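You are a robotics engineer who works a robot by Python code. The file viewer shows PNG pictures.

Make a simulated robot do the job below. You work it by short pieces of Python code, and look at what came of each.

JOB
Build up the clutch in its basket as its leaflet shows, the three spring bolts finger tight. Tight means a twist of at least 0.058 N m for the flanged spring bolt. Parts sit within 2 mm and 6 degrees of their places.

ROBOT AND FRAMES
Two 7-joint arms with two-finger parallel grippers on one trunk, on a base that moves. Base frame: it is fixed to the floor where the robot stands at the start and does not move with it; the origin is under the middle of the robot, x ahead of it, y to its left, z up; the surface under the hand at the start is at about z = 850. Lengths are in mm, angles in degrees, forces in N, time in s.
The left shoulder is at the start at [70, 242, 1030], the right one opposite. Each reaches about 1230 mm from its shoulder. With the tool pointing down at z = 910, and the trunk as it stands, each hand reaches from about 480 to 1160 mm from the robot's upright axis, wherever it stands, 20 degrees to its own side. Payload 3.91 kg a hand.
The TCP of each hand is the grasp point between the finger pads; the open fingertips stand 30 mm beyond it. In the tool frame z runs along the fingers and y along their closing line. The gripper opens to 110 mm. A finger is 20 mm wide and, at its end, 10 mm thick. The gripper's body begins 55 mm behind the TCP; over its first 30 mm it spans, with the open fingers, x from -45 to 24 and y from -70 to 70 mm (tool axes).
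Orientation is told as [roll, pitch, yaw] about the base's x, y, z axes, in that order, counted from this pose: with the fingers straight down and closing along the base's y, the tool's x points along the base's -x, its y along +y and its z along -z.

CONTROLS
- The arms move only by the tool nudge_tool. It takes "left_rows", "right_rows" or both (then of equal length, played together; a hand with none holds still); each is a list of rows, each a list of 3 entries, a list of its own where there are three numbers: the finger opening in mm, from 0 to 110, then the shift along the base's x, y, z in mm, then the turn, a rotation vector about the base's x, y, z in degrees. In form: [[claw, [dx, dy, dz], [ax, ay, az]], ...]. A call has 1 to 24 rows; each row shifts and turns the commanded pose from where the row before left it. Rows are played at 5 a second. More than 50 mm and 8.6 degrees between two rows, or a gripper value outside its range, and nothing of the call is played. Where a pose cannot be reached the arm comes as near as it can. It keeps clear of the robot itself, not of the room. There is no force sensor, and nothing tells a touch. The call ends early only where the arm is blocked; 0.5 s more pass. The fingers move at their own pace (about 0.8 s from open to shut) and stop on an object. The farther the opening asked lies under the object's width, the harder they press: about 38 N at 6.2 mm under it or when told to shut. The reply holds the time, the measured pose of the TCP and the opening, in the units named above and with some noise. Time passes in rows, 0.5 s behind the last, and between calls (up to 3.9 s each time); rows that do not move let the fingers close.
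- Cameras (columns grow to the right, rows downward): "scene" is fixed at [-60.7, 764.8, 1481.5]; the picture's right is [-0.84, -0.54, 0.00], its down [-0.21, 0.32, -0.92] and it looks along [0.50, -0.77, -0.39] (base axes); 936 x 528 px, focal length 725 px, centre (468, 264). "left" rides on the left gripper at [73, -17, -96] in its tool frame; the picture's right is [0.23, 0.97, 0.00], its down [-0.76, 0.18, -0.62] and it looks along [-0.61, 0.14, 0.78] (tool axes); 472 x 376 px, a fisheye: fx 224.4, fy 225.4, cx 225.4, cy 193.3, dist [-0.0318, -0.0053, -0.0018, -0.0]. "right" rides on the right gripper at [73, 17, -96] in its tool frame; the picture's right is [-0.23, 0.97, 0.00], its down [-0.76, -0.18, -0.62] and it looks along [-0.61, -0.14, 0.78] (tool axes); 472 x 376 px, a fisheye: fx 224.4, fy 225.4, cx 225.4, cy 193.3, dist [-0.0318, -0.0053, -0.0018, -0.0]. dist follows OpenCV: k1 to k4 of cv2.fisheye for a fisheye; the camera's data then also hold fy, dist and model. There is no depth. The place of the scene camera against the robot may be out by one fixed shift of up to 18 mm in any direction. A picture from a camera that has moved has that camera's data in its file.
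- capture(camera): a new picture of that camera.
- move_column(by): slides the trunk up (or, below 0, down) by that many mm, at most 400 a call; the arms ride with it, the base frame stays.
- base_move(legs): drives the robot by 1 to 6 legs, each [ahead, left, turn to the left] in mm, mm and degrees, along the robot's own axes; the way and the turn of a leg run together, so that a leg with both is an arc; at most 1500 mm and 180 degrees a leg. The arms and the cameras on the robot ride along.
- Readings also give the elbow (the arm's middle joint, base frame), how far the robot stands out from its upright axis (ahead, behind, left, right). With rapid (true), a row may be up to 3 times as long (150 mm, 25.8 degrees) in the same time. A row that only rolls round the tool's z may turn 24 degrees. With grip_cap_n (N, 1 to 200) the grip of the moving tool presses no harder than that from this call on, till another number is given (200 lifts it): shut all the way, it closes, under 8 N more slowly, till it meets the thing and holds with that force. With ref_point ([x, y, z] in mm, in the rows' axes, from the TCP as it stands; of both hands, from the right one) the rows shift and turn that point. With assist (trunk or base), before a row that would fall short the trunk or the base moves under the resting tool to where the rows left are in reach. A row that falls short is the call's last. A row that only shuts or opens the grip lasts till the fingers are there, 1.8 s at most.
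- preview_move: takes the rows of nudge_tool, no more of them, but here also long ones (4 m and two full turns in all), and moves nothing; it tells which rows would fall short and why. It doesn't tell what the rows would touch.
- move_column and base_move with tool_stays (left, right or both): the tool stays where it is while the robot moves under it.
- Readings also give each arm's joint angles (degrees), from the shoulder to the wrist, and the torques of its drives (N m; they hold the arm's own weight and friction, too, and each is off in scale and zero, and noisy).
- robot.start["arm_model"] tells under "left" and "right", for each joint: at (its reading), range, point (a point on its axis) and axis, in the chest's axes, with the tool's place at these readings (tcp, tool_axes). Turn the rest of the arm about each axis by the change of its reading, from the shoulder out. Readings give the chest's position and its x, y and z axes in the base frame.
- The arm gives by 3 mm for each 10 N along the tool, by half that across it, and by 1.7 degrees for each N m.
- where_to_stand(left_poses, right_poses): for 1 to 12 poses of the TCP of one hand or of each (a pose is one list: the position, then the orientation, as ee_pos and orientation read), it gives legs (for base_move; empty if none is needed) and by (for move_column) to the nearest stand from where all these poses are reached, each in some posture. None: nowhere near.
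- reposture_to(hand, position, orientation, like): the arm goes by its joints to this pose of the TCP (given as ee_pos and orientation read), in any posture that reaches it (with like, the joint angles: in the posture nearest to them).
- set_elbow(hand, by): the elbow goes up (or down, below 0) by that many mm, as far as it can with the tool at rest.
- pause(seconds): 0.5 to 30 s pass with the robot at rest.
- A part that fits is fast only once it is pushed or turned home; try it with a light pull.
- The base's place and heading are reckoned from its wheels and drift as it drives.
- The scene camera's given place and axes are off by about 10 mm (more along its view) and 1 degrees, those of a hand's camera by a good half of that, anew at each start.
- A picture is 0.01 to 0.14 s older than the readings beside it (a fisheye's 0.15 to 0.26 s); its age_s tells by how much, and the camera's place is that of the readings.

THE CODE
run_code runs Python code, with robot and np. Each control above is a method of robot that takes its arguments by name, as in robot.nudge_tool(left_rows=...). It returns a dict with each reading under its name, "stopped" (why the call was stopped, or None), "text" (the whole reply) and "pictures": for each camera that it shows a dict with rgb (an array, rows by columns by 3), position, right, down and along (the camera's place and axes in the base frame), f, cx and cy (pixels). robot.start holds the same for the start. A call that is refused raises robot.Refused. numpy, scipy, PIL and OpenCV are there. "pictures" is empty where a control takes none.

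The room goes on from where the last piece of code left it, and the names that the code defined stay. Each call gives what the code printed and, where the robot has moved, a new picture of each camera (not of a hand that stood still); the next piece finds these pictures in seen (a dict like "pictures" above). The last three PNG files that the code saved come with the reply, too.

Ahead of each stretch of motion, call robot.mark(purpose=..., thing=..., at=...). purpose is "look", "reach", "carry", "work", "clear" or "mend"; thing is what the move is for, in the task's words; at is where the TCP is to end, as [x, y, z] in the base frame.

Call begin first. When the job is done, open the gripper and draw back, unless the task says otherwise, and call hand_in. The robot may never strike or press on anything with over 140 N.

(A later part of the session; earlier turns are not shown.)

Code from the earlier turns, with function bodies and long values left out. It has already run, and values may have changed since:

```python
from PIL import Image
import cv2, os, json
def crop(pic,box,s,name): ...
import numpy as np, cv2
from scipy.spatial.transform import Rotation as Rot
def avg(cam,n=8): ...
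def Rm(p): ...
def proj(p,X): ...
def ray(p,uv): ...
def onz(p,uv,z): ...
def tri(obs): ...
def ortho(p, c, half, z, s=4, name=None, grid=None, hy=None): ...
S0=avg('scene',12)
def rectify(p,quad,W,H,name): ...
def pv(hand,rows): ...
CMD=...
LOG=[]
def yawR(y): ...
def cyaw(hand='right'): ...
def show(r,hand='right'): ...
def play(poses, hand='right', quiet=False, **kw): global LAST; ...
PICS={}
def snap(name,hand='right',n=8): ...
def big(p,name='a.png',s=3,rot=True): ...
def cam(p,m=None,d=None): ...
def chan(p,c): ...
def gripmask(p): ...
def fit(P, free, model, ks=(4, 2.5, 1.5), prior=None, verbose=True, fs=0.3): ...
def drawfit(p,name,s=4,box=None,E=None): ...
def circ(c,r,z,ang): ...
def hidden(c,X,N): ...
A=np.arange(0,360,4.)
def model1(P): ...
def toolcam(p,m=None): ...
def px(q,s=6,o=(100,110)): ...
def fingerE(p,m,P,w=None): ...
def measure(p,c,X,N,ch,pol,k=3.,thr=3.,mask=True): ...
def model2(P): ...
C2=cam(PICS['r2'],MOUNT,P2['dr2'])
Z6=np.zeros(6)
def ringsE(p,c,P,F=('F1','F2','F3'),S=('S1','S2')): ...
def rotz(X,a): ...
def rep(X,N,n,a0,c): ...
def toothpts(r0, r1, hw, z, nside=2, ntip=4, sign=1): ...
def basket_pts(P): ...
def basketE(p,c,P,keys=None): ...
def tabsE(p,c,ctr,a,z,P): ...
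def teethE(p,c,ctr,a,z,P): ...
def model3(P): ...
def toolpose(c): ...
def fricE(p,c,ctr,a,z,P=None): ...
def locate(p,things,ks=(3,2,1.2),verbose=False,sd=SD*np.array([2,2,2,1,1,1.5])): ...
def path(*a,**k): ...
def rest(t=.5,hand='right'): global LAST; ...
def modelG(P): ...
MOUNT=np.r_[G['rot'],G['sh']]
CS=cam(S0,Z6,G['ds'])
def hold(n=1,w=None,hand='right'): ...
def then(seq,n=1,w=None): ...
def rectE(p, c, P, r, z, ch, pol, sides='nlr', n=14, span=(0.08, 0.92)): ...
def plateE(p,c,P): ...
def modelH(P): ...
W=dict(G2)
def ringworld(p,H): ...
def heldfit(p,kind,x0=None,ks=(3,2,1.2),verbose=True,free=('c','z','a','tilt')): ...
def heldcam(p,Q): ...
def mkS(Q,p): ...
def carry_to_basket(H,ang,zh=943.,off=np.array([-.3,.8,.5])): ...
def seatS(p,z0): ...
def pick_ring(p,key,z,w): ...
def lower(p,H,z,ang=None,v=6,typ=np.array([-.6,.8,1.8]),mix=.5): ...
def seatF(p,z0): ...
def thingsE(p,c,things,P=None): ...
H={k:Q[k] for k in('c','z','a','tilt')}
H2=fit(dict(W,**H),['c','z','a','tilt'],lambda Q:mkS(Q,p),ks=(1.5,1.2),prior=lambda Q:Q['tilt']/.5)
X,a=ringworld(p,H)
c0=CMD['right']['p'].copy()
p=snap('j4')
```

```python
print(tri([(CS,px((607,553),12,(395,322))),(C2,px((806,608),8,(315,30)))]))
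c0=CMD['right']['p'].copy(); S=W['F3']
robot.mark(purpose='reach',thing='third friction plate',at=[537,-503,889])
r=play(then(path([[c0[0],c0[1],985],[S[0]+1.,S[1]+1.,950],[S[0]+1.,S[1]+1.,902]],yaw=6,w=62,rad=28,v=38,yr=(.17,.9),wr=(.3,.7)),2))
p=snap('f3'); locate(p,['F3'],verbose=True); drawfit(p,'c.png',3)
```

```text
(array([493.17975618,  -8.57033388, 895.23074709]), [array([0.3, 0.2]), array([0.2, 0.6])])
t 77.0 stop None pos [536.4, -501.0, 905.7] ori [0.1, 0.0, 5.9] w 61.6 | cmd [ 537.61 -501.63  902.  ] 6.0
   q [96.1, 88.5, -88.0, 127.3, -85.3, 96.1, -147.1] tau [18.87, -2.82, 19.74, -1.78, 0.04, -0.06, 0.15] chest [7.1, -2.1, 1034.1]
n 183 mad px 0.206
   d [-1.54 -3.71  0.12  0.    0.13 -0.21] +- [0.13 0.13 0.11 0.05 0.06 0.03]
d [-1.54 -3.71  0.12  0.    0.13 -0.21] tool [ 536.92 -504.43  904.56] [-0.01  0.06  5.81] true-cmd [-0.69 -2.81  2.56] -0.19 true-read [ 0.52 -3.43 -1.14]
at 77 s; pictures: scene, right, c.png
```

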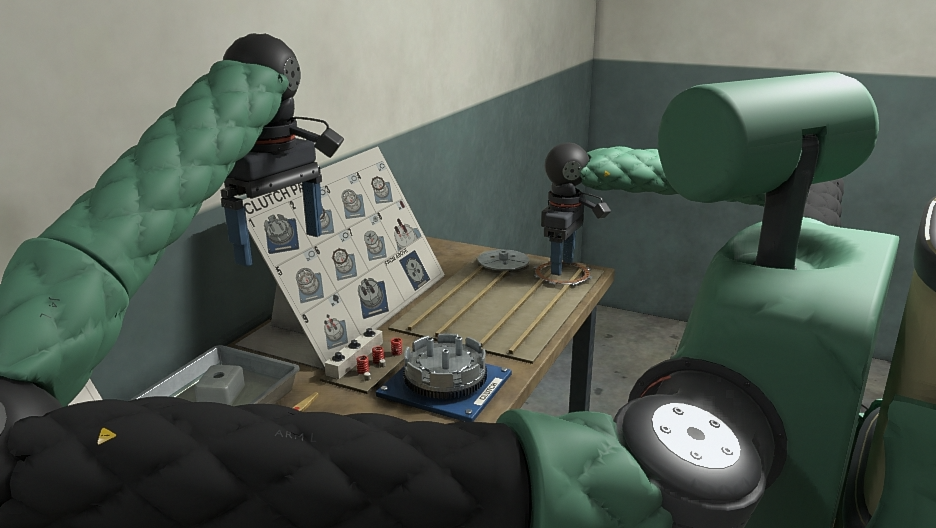

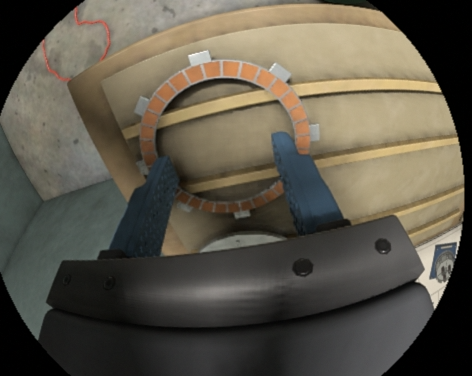

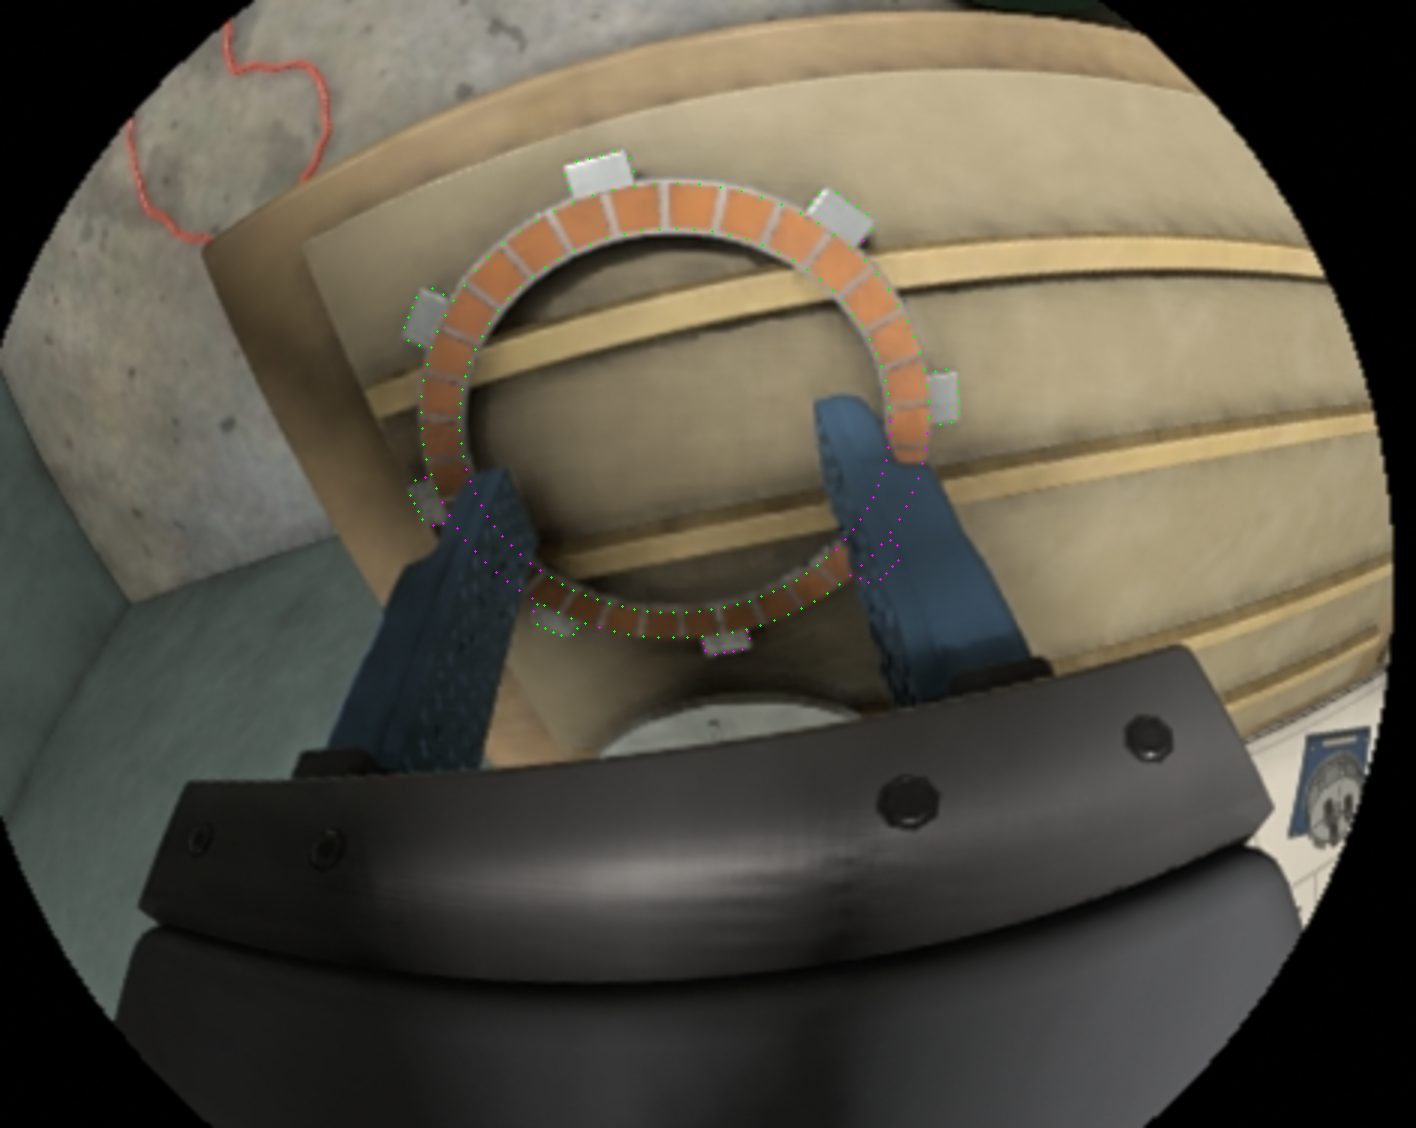

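```python
r=pick_ring(p,'F3',888.6,76)
p=snap('g5'); H=heldfit(p,'F',dict(c=[0,0],z=-24,a=0,tilt=[0,0])); drawfit(p,'a.png',5,(100,30,340,250))
assert 70.5<p['w']<73 and -25.6<H['z']<-21
robot.mark(purpose='carry',thing='third friction plate',at=[509,-30,928])
r=carry_to_basket(H,7.,zh=943,off=np.array([-1.5,1.1,1.8]))
p=snap('h5'); locate(p,['Bin','Pl']); H2=heldfit(p,'F',H,ks=(1.5,1.2)); ringworld(p,H);ringworld(p,H2); crop(p,(100,0,340,250),5,'b.png')
```

```text
t 83.5 stop None pos [537.0, -498.5, 888.7] ori [0.1, 0.1, 5.9] w 71.0 | cmd [ 537.3  -499.82  886.04] 6.0
   q [94.7, 88.6, -88.7, 127.5, -86.5, 94.5, -147.0] tau [18.79, -3.01, 19.62, -0.01, 0.12, -0.25, -0.13] chest [7.1, -2.1, 1034.1]
n 175 mad px 0.218
   c [-0.58 -0.17] +- [0.02 0.03]
   z -23.18 +- [0.05]
   a 0.12 +- [0.04]
   tilt [ 0.02 -0.27] +- [0.07 0.06]
t 89.7 stop None pos [510.0, -31.4, 942.3] ori [-0.1, 0.1, 6.5] w 71.0 | cmd [511.43 -31.21 941.2 ] 6.78
   q [104.1, 36.2, -90.5, 132.3, -76.7, 88.3, -90.6] tau [37.26, -1.48, 19.06, -4.39, 0.18, -0.34, -0.07] chest [8.9, 1.4, 1034.1]
d [ 1.75 -0.14  0.52  0.02  0.16 -0.13] tool [509.79 -31.07 943.73] [-0.16  0.28  6.5 ] true-cmd [-1.64  0.14  2.53] -0.28 true-read [-0.21  0.33  1.43]
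n 157 mad px 0.214
   c [-0.47 -0.1 ] +- [0.02 0.03]
   z -23.15 +- [0.06]
   a -0.03 +- [0.06]
   tilt [-0.07 -0.08] +- [0.08 0.07]
ring [509.13 -31.38 920.56] err [-0.04 -1.04] angle 6.62 tilt [-0.01  0.13]
ring [509.23 -31.3  920.59] err [ 0.06 -0.95] angle 6.47 tilt [0.17 0.25]
at 90 s; pictures: scene, right, a.png, b.png
```

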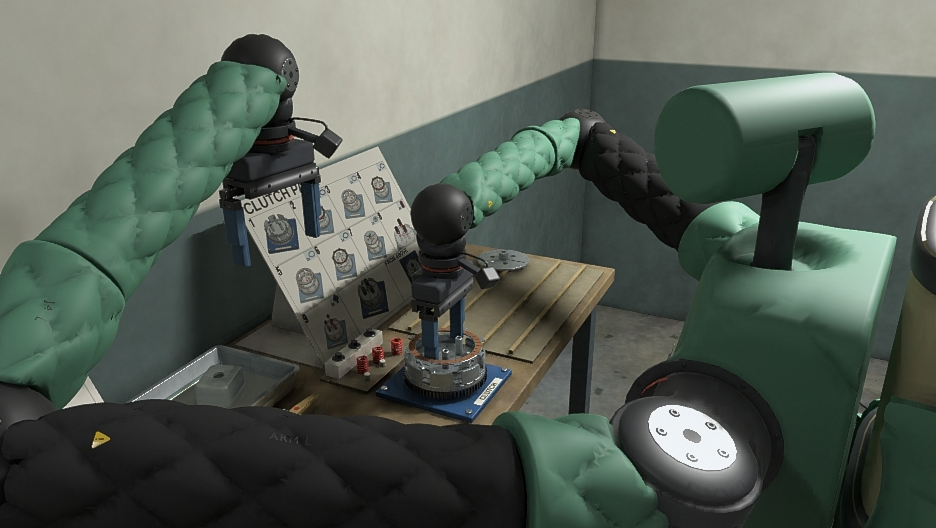

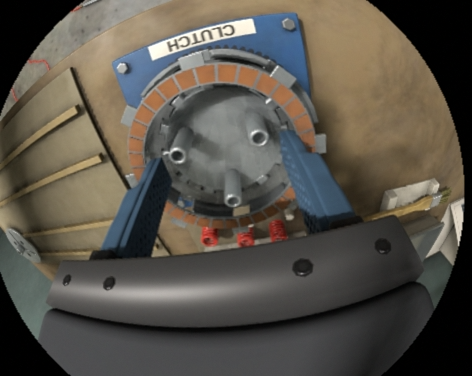

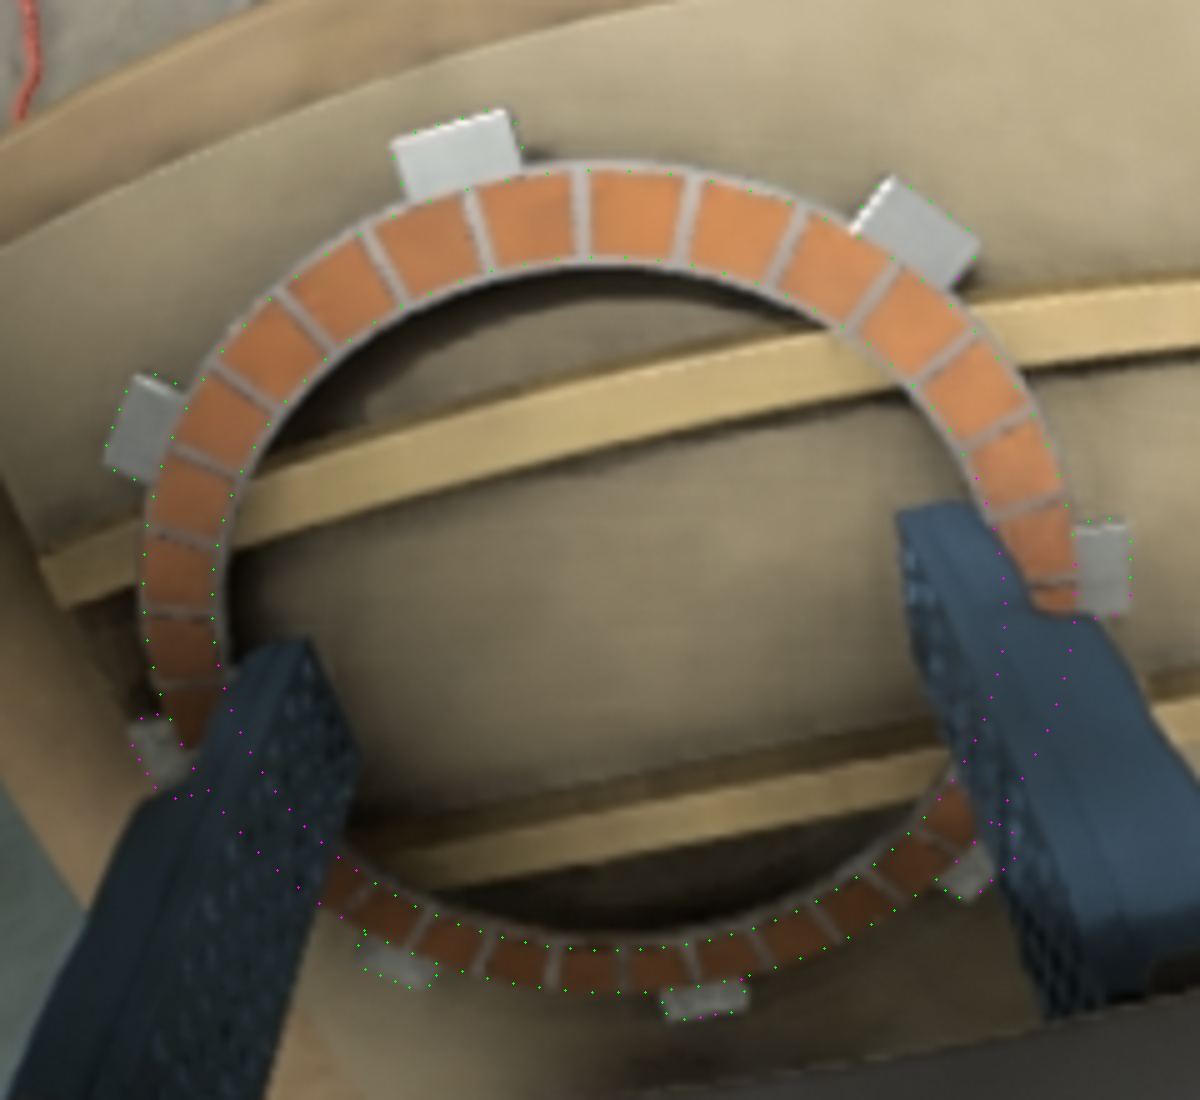

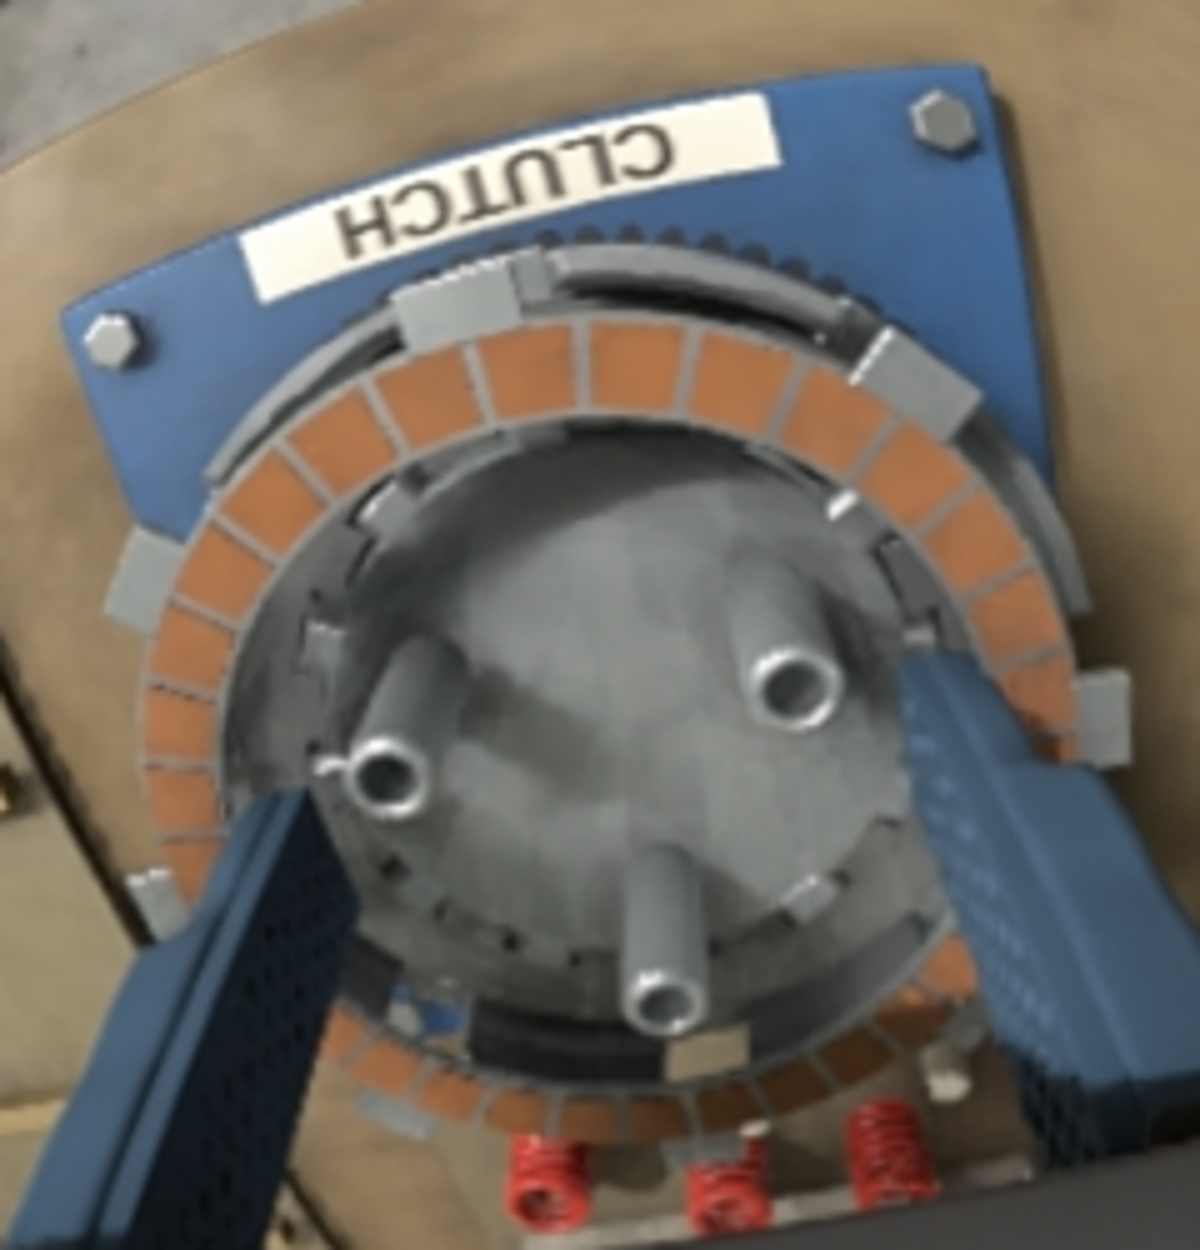

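```python
r=lower(p,H,926.5,ang=7.,typ=np.array([-1.4,.6,2.]))
p=snap('i5'); locate(p,['Bin','Pl']); X,a=ringworld(p,H); crop(p,(100,30,340,250),5,'a.png')
if np.linalg.norm(X[:2]-W['B'])<1. and abs(a-7)<.8:
    robot.mark(purpose='clear',thing='third friction plate',at=[509,-30,980])
    r=play(hold(3,w=63))
    p=snap('j5'); locate(p,['Bin','Pl']); Q=seatF(p,895.9); drawfit(p,'b.png',5,(100,30,340,250))
```

```text
ring [509.13 -31.38 920.56] err [-0.04 -1.04] angle 6.62 tilt [-0.01  0.13]
t 91.0 stop None pos [510.0, -31.3, 928.1] ori [0.0, 0.1, 7.0] w 70.9 | cmd [511.35 -30.4  924.23] 7.16
   q [102.8, 36.1, -91.3, 132.6, -78.5, 87.8, -90.8] tau [37.8, -0.46, 18.14, -2.77, 0.16, -0.18, -0.08] chest [8.8, 1.4, 1034.1]
d [ 0.71  0.25  1.13 -0.02  0.3  -0.17] tool [510.08 -30.42 927.85] [-0.09  0.43  6.94] true-cmd [-1.27 -0.02  3.62] -0.22 true-read [ 0.08  0.88 -0.25]
ring [509.36 -30.72 904.68] err [ 0.18 -0.37] angle 7.06 tilt [0.15 0.09]
t 92.7 stop None pos [510.5, -30.9, 928.1] ori [0.1, 0.2, 7.1] w 63.3 | cmd [511.35 -30.4  924.23] 7.16
   q [102.8, 36.1, -91.2, 132.5, -78.5, 87.7, -90.9] tau [39.83, -0.55, 19.71, -2.7, 0.23, -0.35, 0.07] chest [8.8, 1.4, 1034.1]
d [-0.48 -0.2  -0.1   0.16 -0.15 -0.1 ] tool [510.19 -30.22 927.87] [0.08 0.06 6.96] true-cmd [-1.16  0.18  3.64] -0.2 true-read [-0.31  0.68 -0.23]
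n 127 mad px 0.162
   c [509.65 -30.3 ] +- [0.02 0.02]
   z 895.94 +- [0.06]
   tilt [-0.02  0.14] +- [0.08 0.07]
at 93 s; pictures: scene, right, a.png, b.png
```

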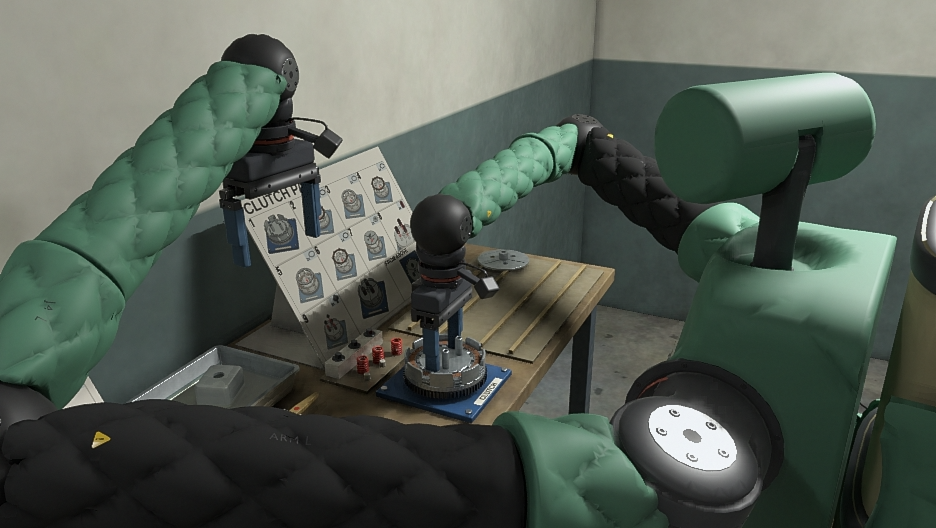

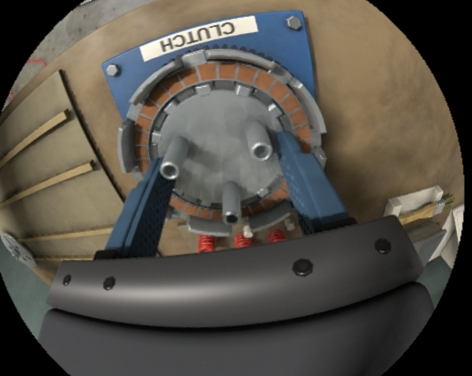

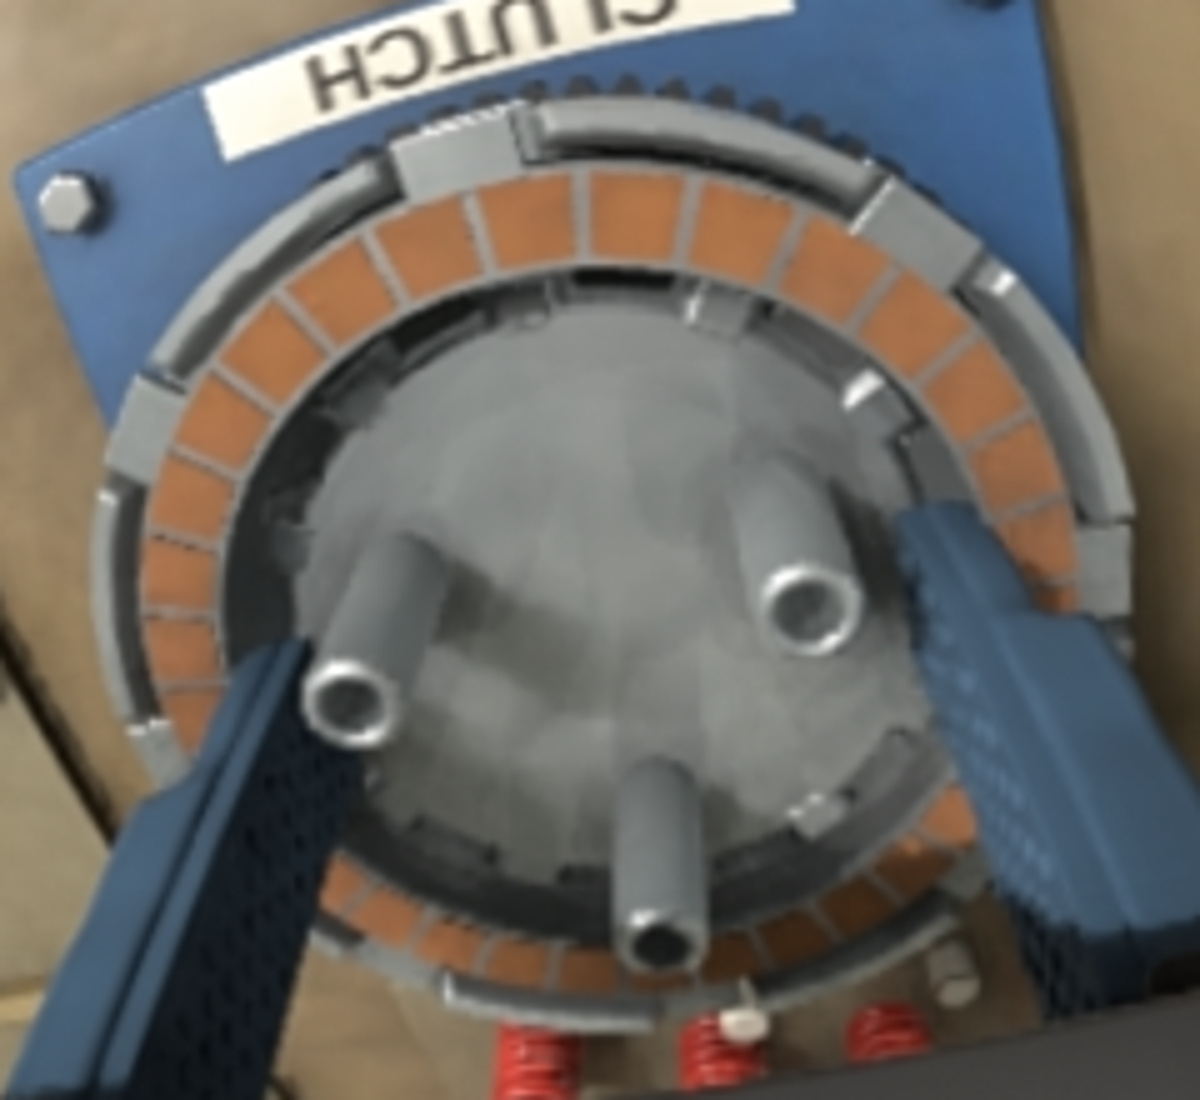

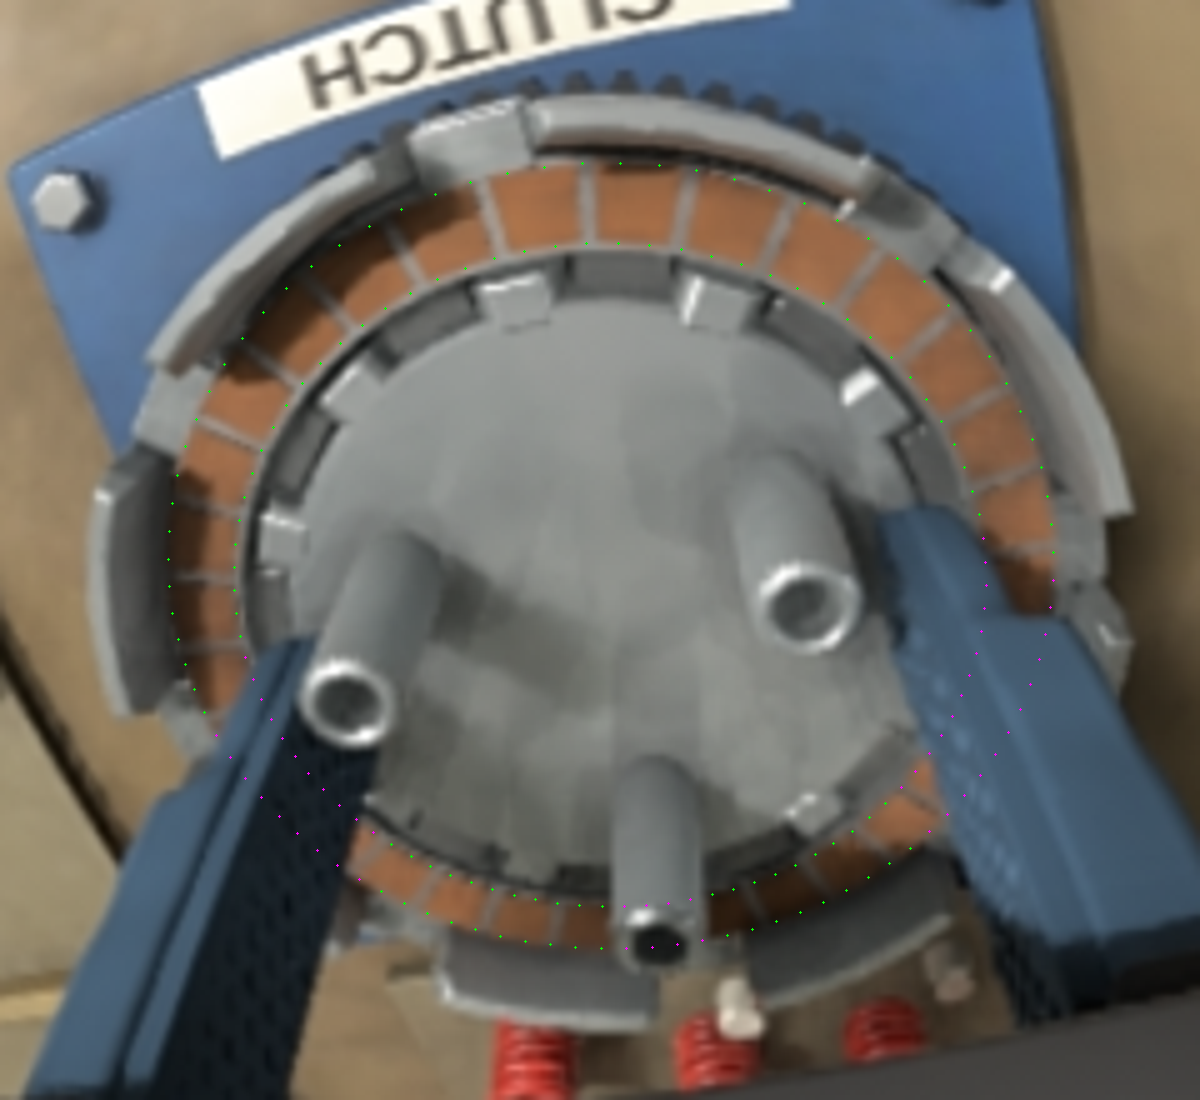

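```python
for nm in ('r0','r1','r2'):
    q=PICS[nm]; q['c']=cam(q,MOUNT,W['d'+nm])
def ppE(p,c,ctr,a,P,knob=True):
    E=[]
    X,N=circ(ctr,P['rP'],P['zP'],A); E.append((p,c,X,N,'gray',0,hidden(c,X,N)))
    X,N=circ((P['rH'],0),P['rhole'],P['zP'],np.arange(0,360,20.)); X,N=rep(X,-N,3,a,ctr); E.append((p,c,X,N,'gray',-1))
    if knob:
        X,N=circ(ctr,P['rkn'][0],P['zK'],np.arange(0,360,20.)); E.append((p,c,X,-N,'gray',-1))
        X,N=circ(ctr,P['rkn'][1],P['zK'],np.arange(0,360,12.)); E.append((p,c,X,N,'gray',0))
    return E
PP=dict(PP=[672.,-500.],aPP=8.,rP=57.,zP=868.,rH=26.,rhole=6.2,rkn=[5,10.],zK=886.)
print('knob',tri([(PICS['r0']['c'],px((694,155),4,(0,0))),(PICS['r1']['c'],px((448,674),4,(0,0))),(PICS['f2']['c'],px((241,694),3,(0,0)))]))
for a,b,c in (((744,105),(491,604),(269,603)),((639,154),(408,638),(207,650)),((727,208),(494,701),(313,708))):
    print(tri([(PICS['r0']['c'],px(a,4,(0,0))),(PICS['r1']['c'],px(b,4,(0,0))),(PICS['f2']['c'],px(c,3,(0,0)))]))
crop(PICS['f2'],(35,160,135,260),10,'a.png'); crop(S0,(470,243,535,278),20,'b.png')
```

```text
knob (array([ 675.9011852 , -496.40386267,  881.65692975]), [array([-0.1, -0. ]), array([ 0.1, -0. ]), array([-0. ,  0.1])])
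(array([ 659.92366232, -475.90924615,  863.79329353]), [array([-0.2, -0. ]), array([0.3, 0. ]), array([-0.2,  0. ])])
(array([ 665.80818723, -521.42173011,  863.41782764]), [array([-0.2, -0.1]), array([0.3, 0.5]), array([-0.4, -0.6])])
(array([ 701.20817104, -493.2049962 ,  865.99925129]), [array([-0.1, -0. ]), array([0.2, 0.2]), array([-0.2, -0.3])])
at 93 s; pictures: a.png, b.png
```

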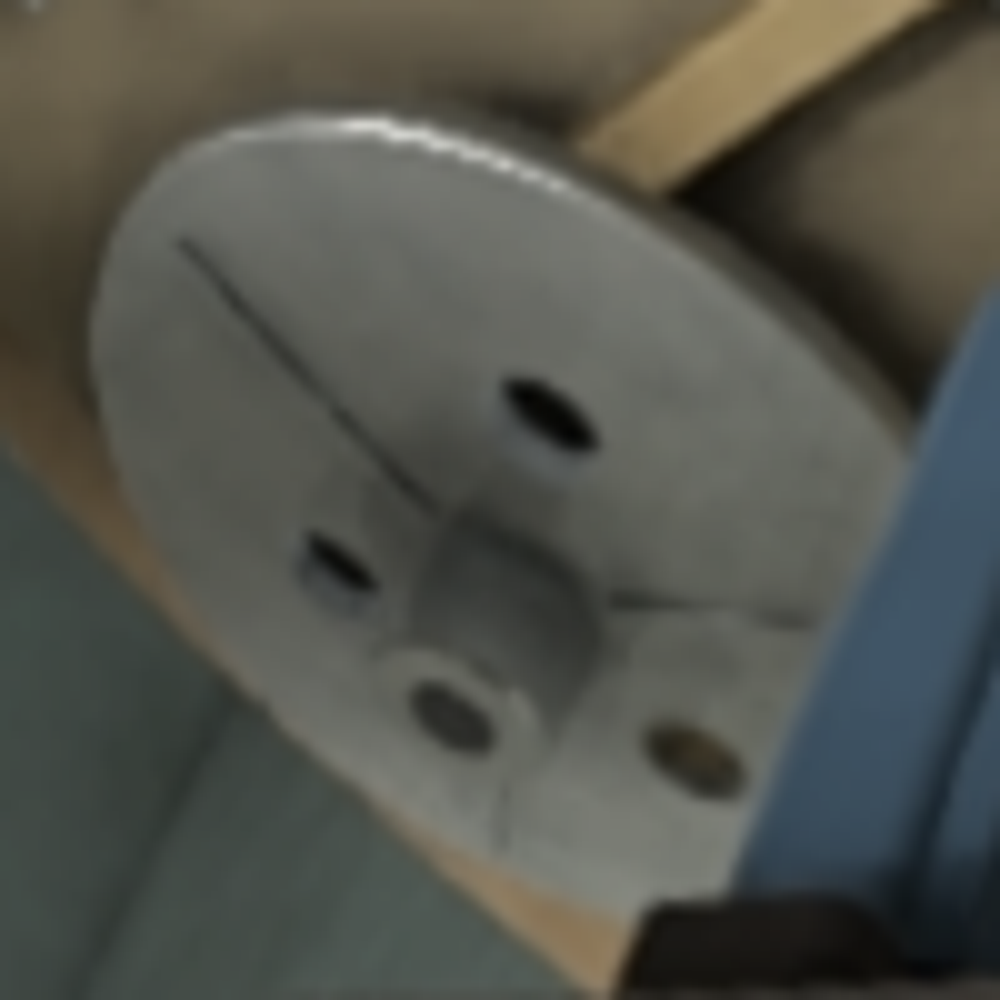

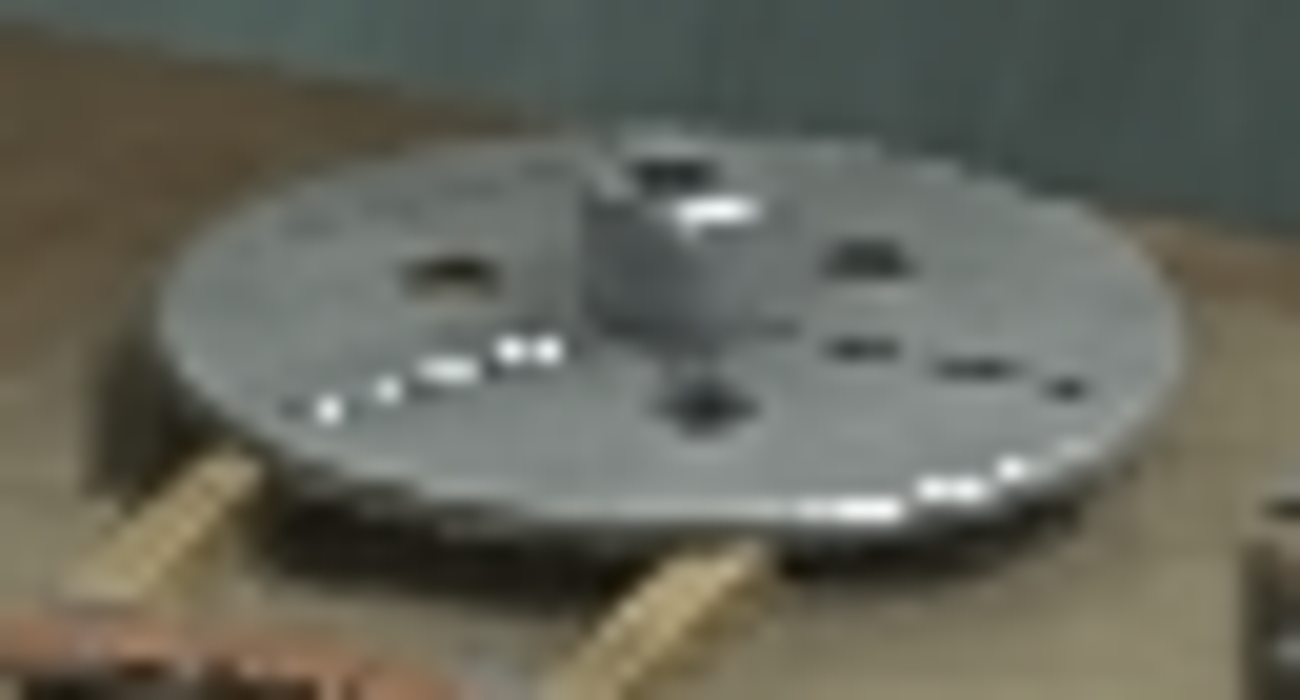

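```python
def scene_of(nm):
    t=PICS[nm]['read']['clock']
    for r_ in LOG:
        if r_['clock']==t and r_['pictures']: q=dict(r_['pictures']['scene']); q['rgbf']=q['rgb'].astype(float); return q
ims=[]
for nm in ('s1','f2','s2','h2'):
    q=PICS[nm]; sc=scene_of(nm); cs=cam(sc,Z6,W['ds']); R=Rot.from_euler('xyz',q['te'],degrees=True); w=q['w']/2
    X=[[x,-w,-30] for x in np.linspace(-10,10,9)]+[[x,w+10,-30] for x in np.linspace(-8,8,9)]+[[-10,w+y,-30] for y in np.linspace(0,8,5)]+[[10,-w,z] for z in np.linspace(-30,0,9)]+[[-10,w,z] for z in np.linspace(-30,0,9)]
    X=q['tp']+R.apply(X); u=proj(cs,q['tp']-[0,0,22]).astype(int)
    drawfit(sc,'t.png',14,(u[0]-25,u[1]-20,u[0]+25,u[1]+20),E=[(sc,cs,X)]); ims.append(np.array(Image.open('t.png')))
os.remove('t.png'); Image.fromarray(np.vstack([np.hstack(ims[:2]),np.hstack(ims[2:])])).save('a.png')
W.update({k:np.array(v,float) for k,v in dict(PP=[675.8,-496.6],aPP=7.5,rP=56.7,zP=865.7,rH=26.,rhole=6.2,rkn=[5,10.],zK=881.7).items()})
c0=CMD['right']['p'].copy(); S=W['PP']+rotz([5,0,0],7.5)[:2]
robot.mark(purpose='reach',thing='pressure plate',at=[681,-496,902])
r=play(then(path([[c0[0],c0[1],985],[S[0]+1.,S[1]+2.,965],[S[0]+1.,S[1]+2.,920]],yaw=7.5,w=36,rad=28,v=38,yr=(.17,.9),wr=(.25,.7)),2))
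p=snap('p1'); c=cam(p); drawfit(p,'b.png',5,(100,30,340,250),E=ppE(p,c,W['PP'],W['aPP'],W))
```

```text
Traceback (most recent call last):
  File "code44", line 8, in <module>
    q=PICS[nm]; sc=scene_of(nm); cs=cam(sc,Z6,W['ds']); R=Rot.from_euler('xyz',q['te'],degrees=True); w=q['w']/2
                                    ~~~^^^^^^^^^^^^^^^
  File "code7", line 6, in cam
    R=Rm(p); pos=p['position']+m[3:]@R; R2=Rot.from_rotvec(m[:3],degrees=True).as_matrix()@R
  File "code2", line 13, in Rm
    R=np.array([p['right'],p['down'],p['along']],float)
                ~^^^^^^^^^
TypeError: 'NoneType' object is not subscriptable
at 93 s; pictures: none, as the robot has not moved
```

```python
W.update({k:np.array(v,float) for k,v in dict(PP=[675.8,-496.6],aPP=7.5,rP=56.7,zP=865.7,rH=26.,rhole=6.2,rkn=[5,10.],zK=881.7).items()})
c0=CMD['right']['p'].copy(); S=W['PP']+rotz([5,0,0],7.5)[:2]
robot.mark(purpose='reach',thing='pressure plate',at=[681,-496,902])
r=play(then(path([[c0[0],c0[1],985],[S[0]+1.,S[1]+2.,965],[S[0]+1.,S[1]+2.,920]],yaw=7.5,w=36,rad=28,v=38,yr=(.17,.9),wr=(.25,.7)),2))
p=snap('p1'); p['scene']=avg('scene',6); c=cam(p); drawfit(p,'b.png',5,(100,30,340,250),E=ppE(p,c,W['PP'],W['aPP'],W))
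```

```text
t 97.9 stop None pos [680.0, -493.5, 923.4] ori [0.1, 0.0, 7.3] w 36.0 | cmd [ 681.76 -493.95  920.  ] 7.5
   q [100.3, 74.4, -92.2, 110.1, -85.1, 96.0, -151.3] tau [28.62, -4.57, 22.48, -1.42, 0.18, 0.09, 0.02] chest [8.1, -1.9, 1030.1]
at 98 s; pictures: scene, right, b.png
```

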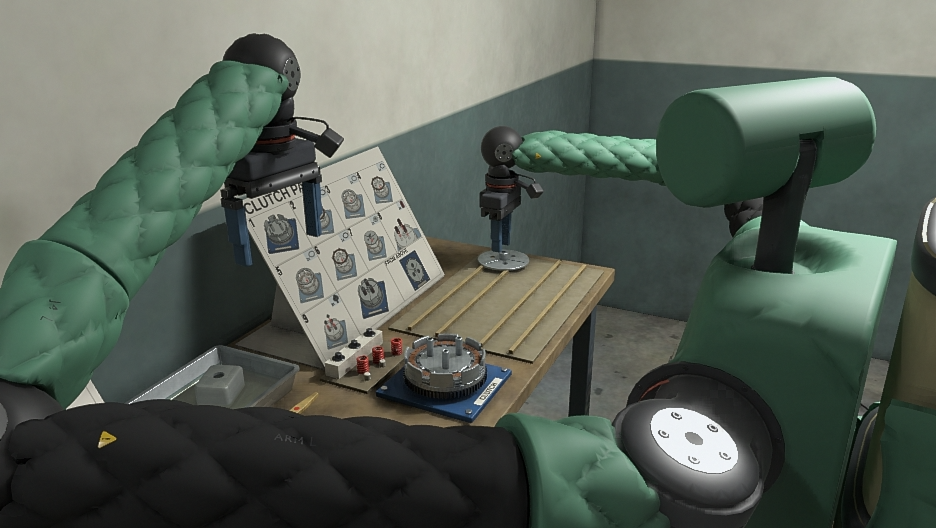

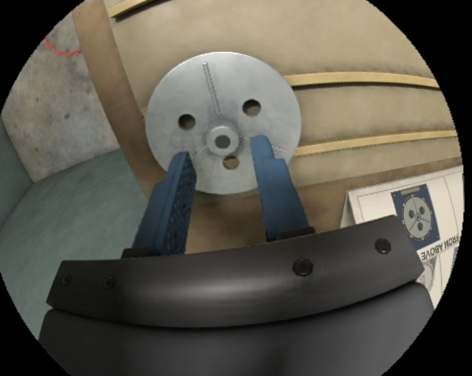

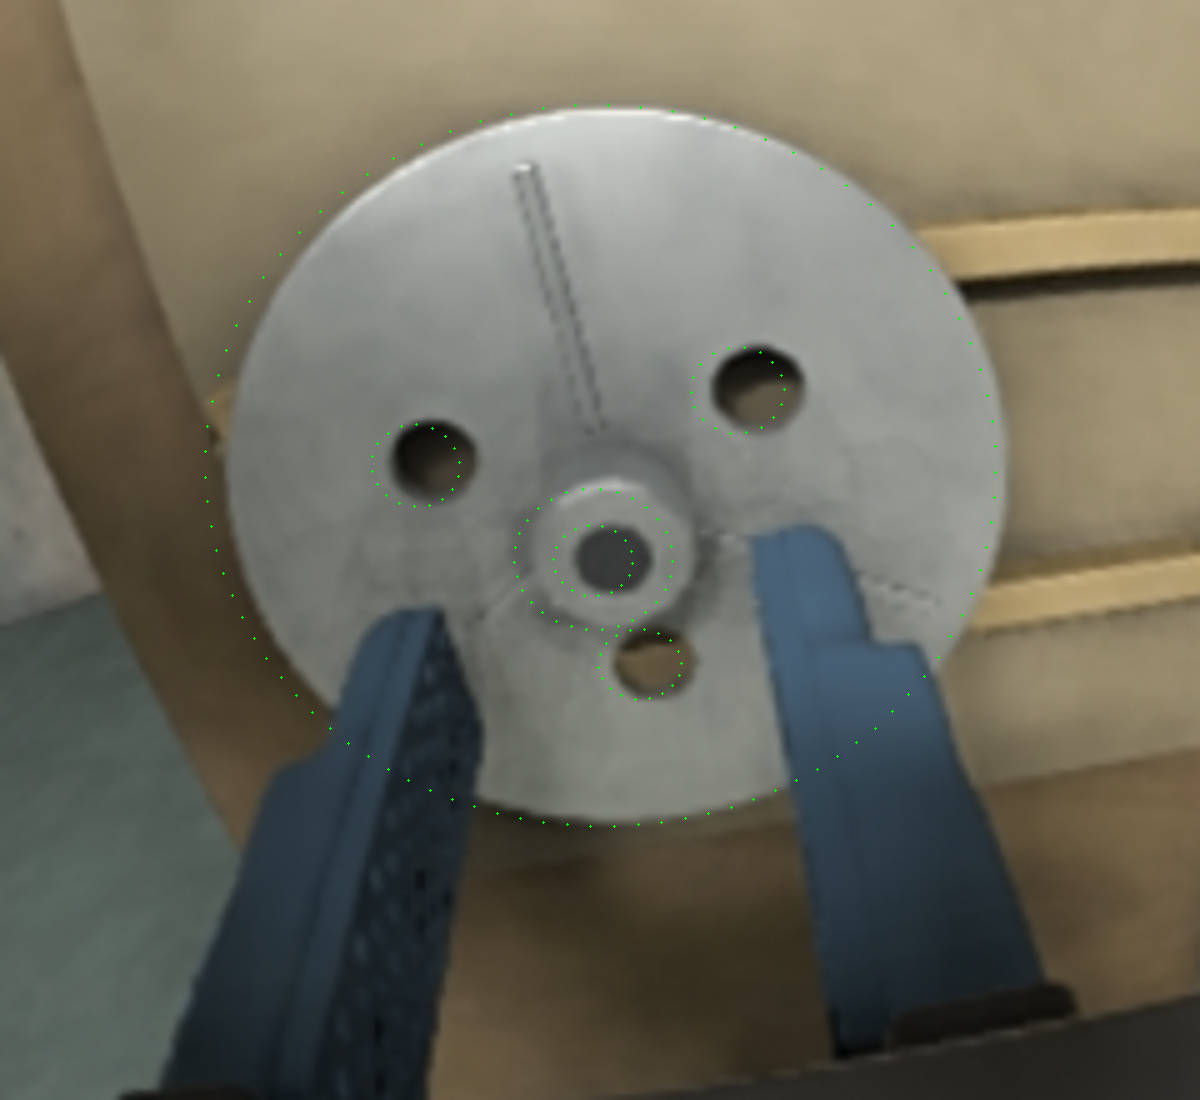

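```python
def ppE(p,c,ctr,a,P,knob=True):
    E=[]
    X,N=circ(ctr,P['rP'],P['zP']-.5,A); E.append((p,c,X,N,'gray',-1,hidden(c,X,N)))
    X,N=circ((P['rH'],0),P['rhole'],P['zP'],np.arange(0,360,20.)); X,N=rep(X,-N,3,a,ctr); X[:,2]-=np.where(hidden(c,X,N),0,P['tP']); E.append((p,c,X,N,'gray',-1))
    if knob:
        X,N=circ(ctr,P['rkn'][0],P['zK'],np.arange(0,360,20.)); E.append((p,c,X,-N,'gray',-1))
        X,N=circ(ctr,P['rkn'][1],P['zK']-.5,np.arange(0,360,12.)); E.append((p,c,X,N,'gray',-1))
    return E
W['tP']=np.array(2.)
def mP(P):
    E=ppE(p,cam(p,MOUNT,P['dp']),P['PP'],P['aPP'],P)
    for nm in('r0','r1','f2'): E+=ppE(PICS[nm],PICS[nm]['c'],P['PP'],P['aPP'],P)
    return E
Q=fit(dict(W,dp=np.array([0,-2.5,0,0,0,0.])),['dp'],mP,ks=(3,2),prior=lambda Q:Q['dp']/np.array([3,3,1,.15,.15,.15]),verbose=False)
Q=fit(Q,['dp','PP','aPP','rP','zP','rH','rhole','rkn','zK','tP'],mP,ks=(2,1.5),prior=lambda Q:Q['dp']/np.array([3,3,1,.15,.15,.15]))
drawfit(p,'a.png',5,(100,30,340,250))
for k in ('PP','aPP','rP','zP','rH','rhole','rkn','zK','tP'): W[k]=Q[k]
p['c']=cam(p,MOUNT,Q['dp']); p['tp'],p['te'],_=toolpose(p['c']); print(p['tp'],p['te'],p['tp']-p['cmd'])
def tipcheck(q,sc,name):
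    cs=cam(sc,Z6,W['ds']); R=Rot.from_euler('xyz',q['te'],degrees=True); w=q['w']/2
    X=[[x,-w,-30] for x in np.linspace(-10,10,9)]+[[x,w+10,-30] for x in np.linspace(-8,8,9)]+[[-10,w+y,-30] for y in np.linspace(0,8,5)]+[[10,-w,z] for z in np.linspace(-30,0,9)]+[[-10,w,z] for z in np.linspace(-30,0,9)]
    X=q['tp']+R.apply(X); u=proj(cs,q['tp']-[0,0,22]).astype(int)
    drawfit(sc,name,20,(u[0]-25,u[1]-20,u[0]+25,u[1]+25),E=[(sc,cs,X),(sc,cs,circ(W['PP'],W['rkn'][1],W['zK'],np.arange(0,360,20.))[0])])
tipcheck(p,p['scene'],'b.png')
```

```text
n 542 mad px 0.274
   dp [ 0.83 -2.74 -0.01  0.07  0.14 -0.02] +- [0.29 0.28 0.21 0.09 0.11 0.11]
   PP [ 676.09 -496.63] +- [0.05 0.07]
   aPP 6.71 +- [0.12]
   rP 55.73 +- [0.06]
   zP 866.2 +- [0.11]
   rH 26.03 +- [0.05]
   rhole 6.22 +- [0.04]
   rkn [4.77 9.95] +- [0.04 0.05]
   zK 881.99 +- [0.09]
   tP 4.21 +- [0.17]
[ 681.60449464 -497.5617652   922.18246657] [0.01372783 0.17411371 7.14012591] [-0.15272966 -3.61439616  2.18246657]
at 98 s; pictures: a.png, b.png
```

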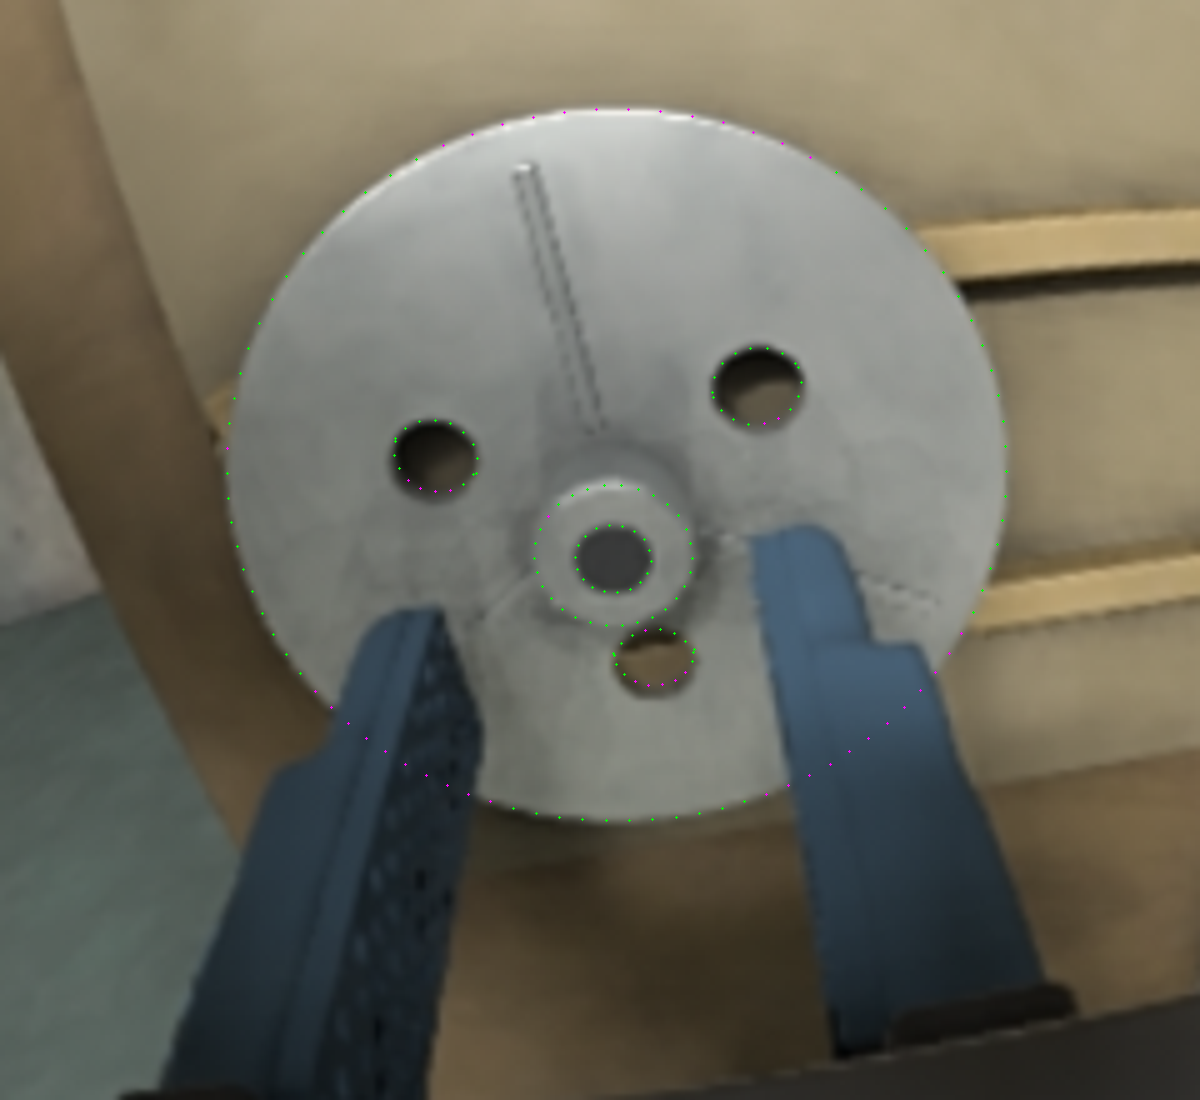

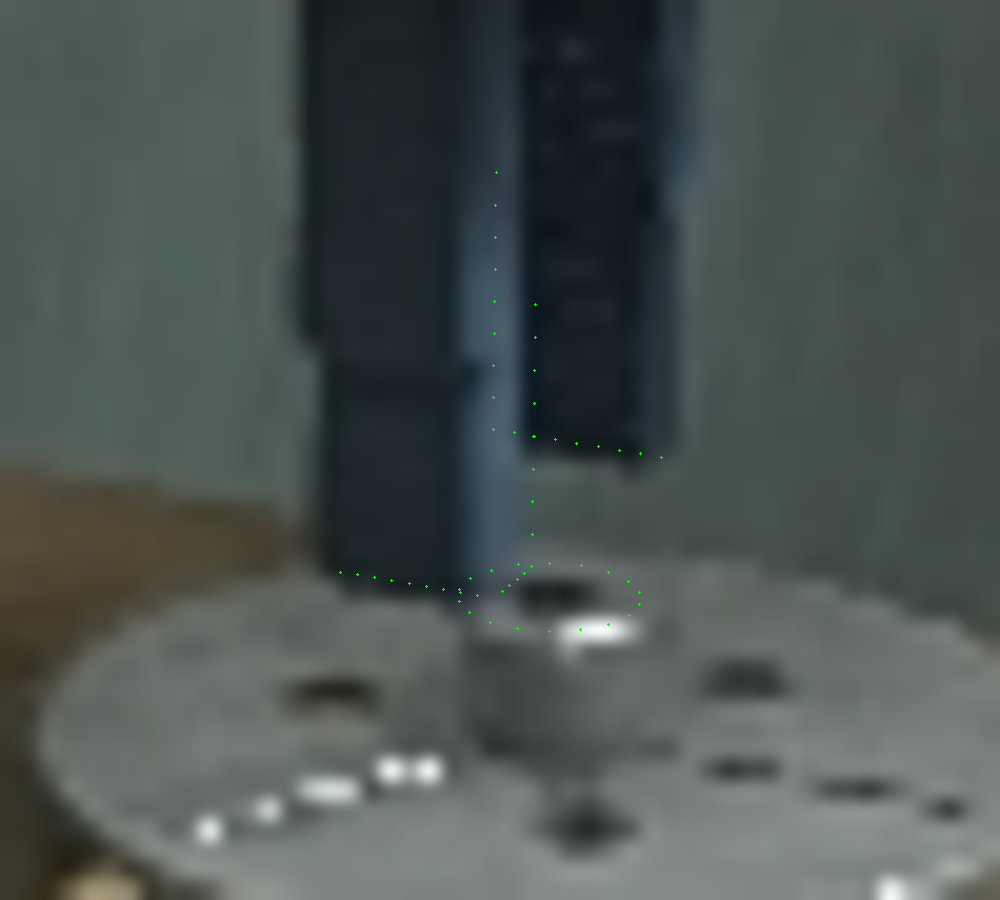

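```python
names=['r0','r1','r2','r3d','s1','f2','s2','f3','p1','g1','g3','g4']
def mF(P):
    E=[]
    for i,nm in enumerate(names): E+=fingerE(PICS[nm],np.r_[MOUNT[:3],P['sh']],P,PICS[nm]['w']+P['dw'][i])
    return E
Q=fit(dict(sh=MOUNT[3:],hw=9.6,w0=.8,dw=np.zeros(len(names))),['sh','hw','w0','dw'],mF,ks=(2,1.5),prior=lambda Q:Q['dw']/.25)
print([PICS[n]['w'] for n in names])
```

```text
n 1112 mad px 0.26
   sh [ 2.78 -0.35 11.24] +- [0.01 0.08 0.53]
   hw 9.64 +- [0.04]
   w0 0.73 +- [0.27]
   dw [ 0.02  0.13 -0.03 -0.05 -0.14  0.05  0.15 -0.02  0.03 -0.14 -0.08  0.09] +- [0.18 0.1  0.08 0.08 0.09 0.08 0.09 0.08 0.14 0.08 0.08 0.08]
[110.2, 79.9, 62.3, 62.3, 54.9, 62.3, 55.0, 61.6, 36.0, 71.6, 72.1, 61.5]
at 98 s; pictures: none, as the robot has not moved
```

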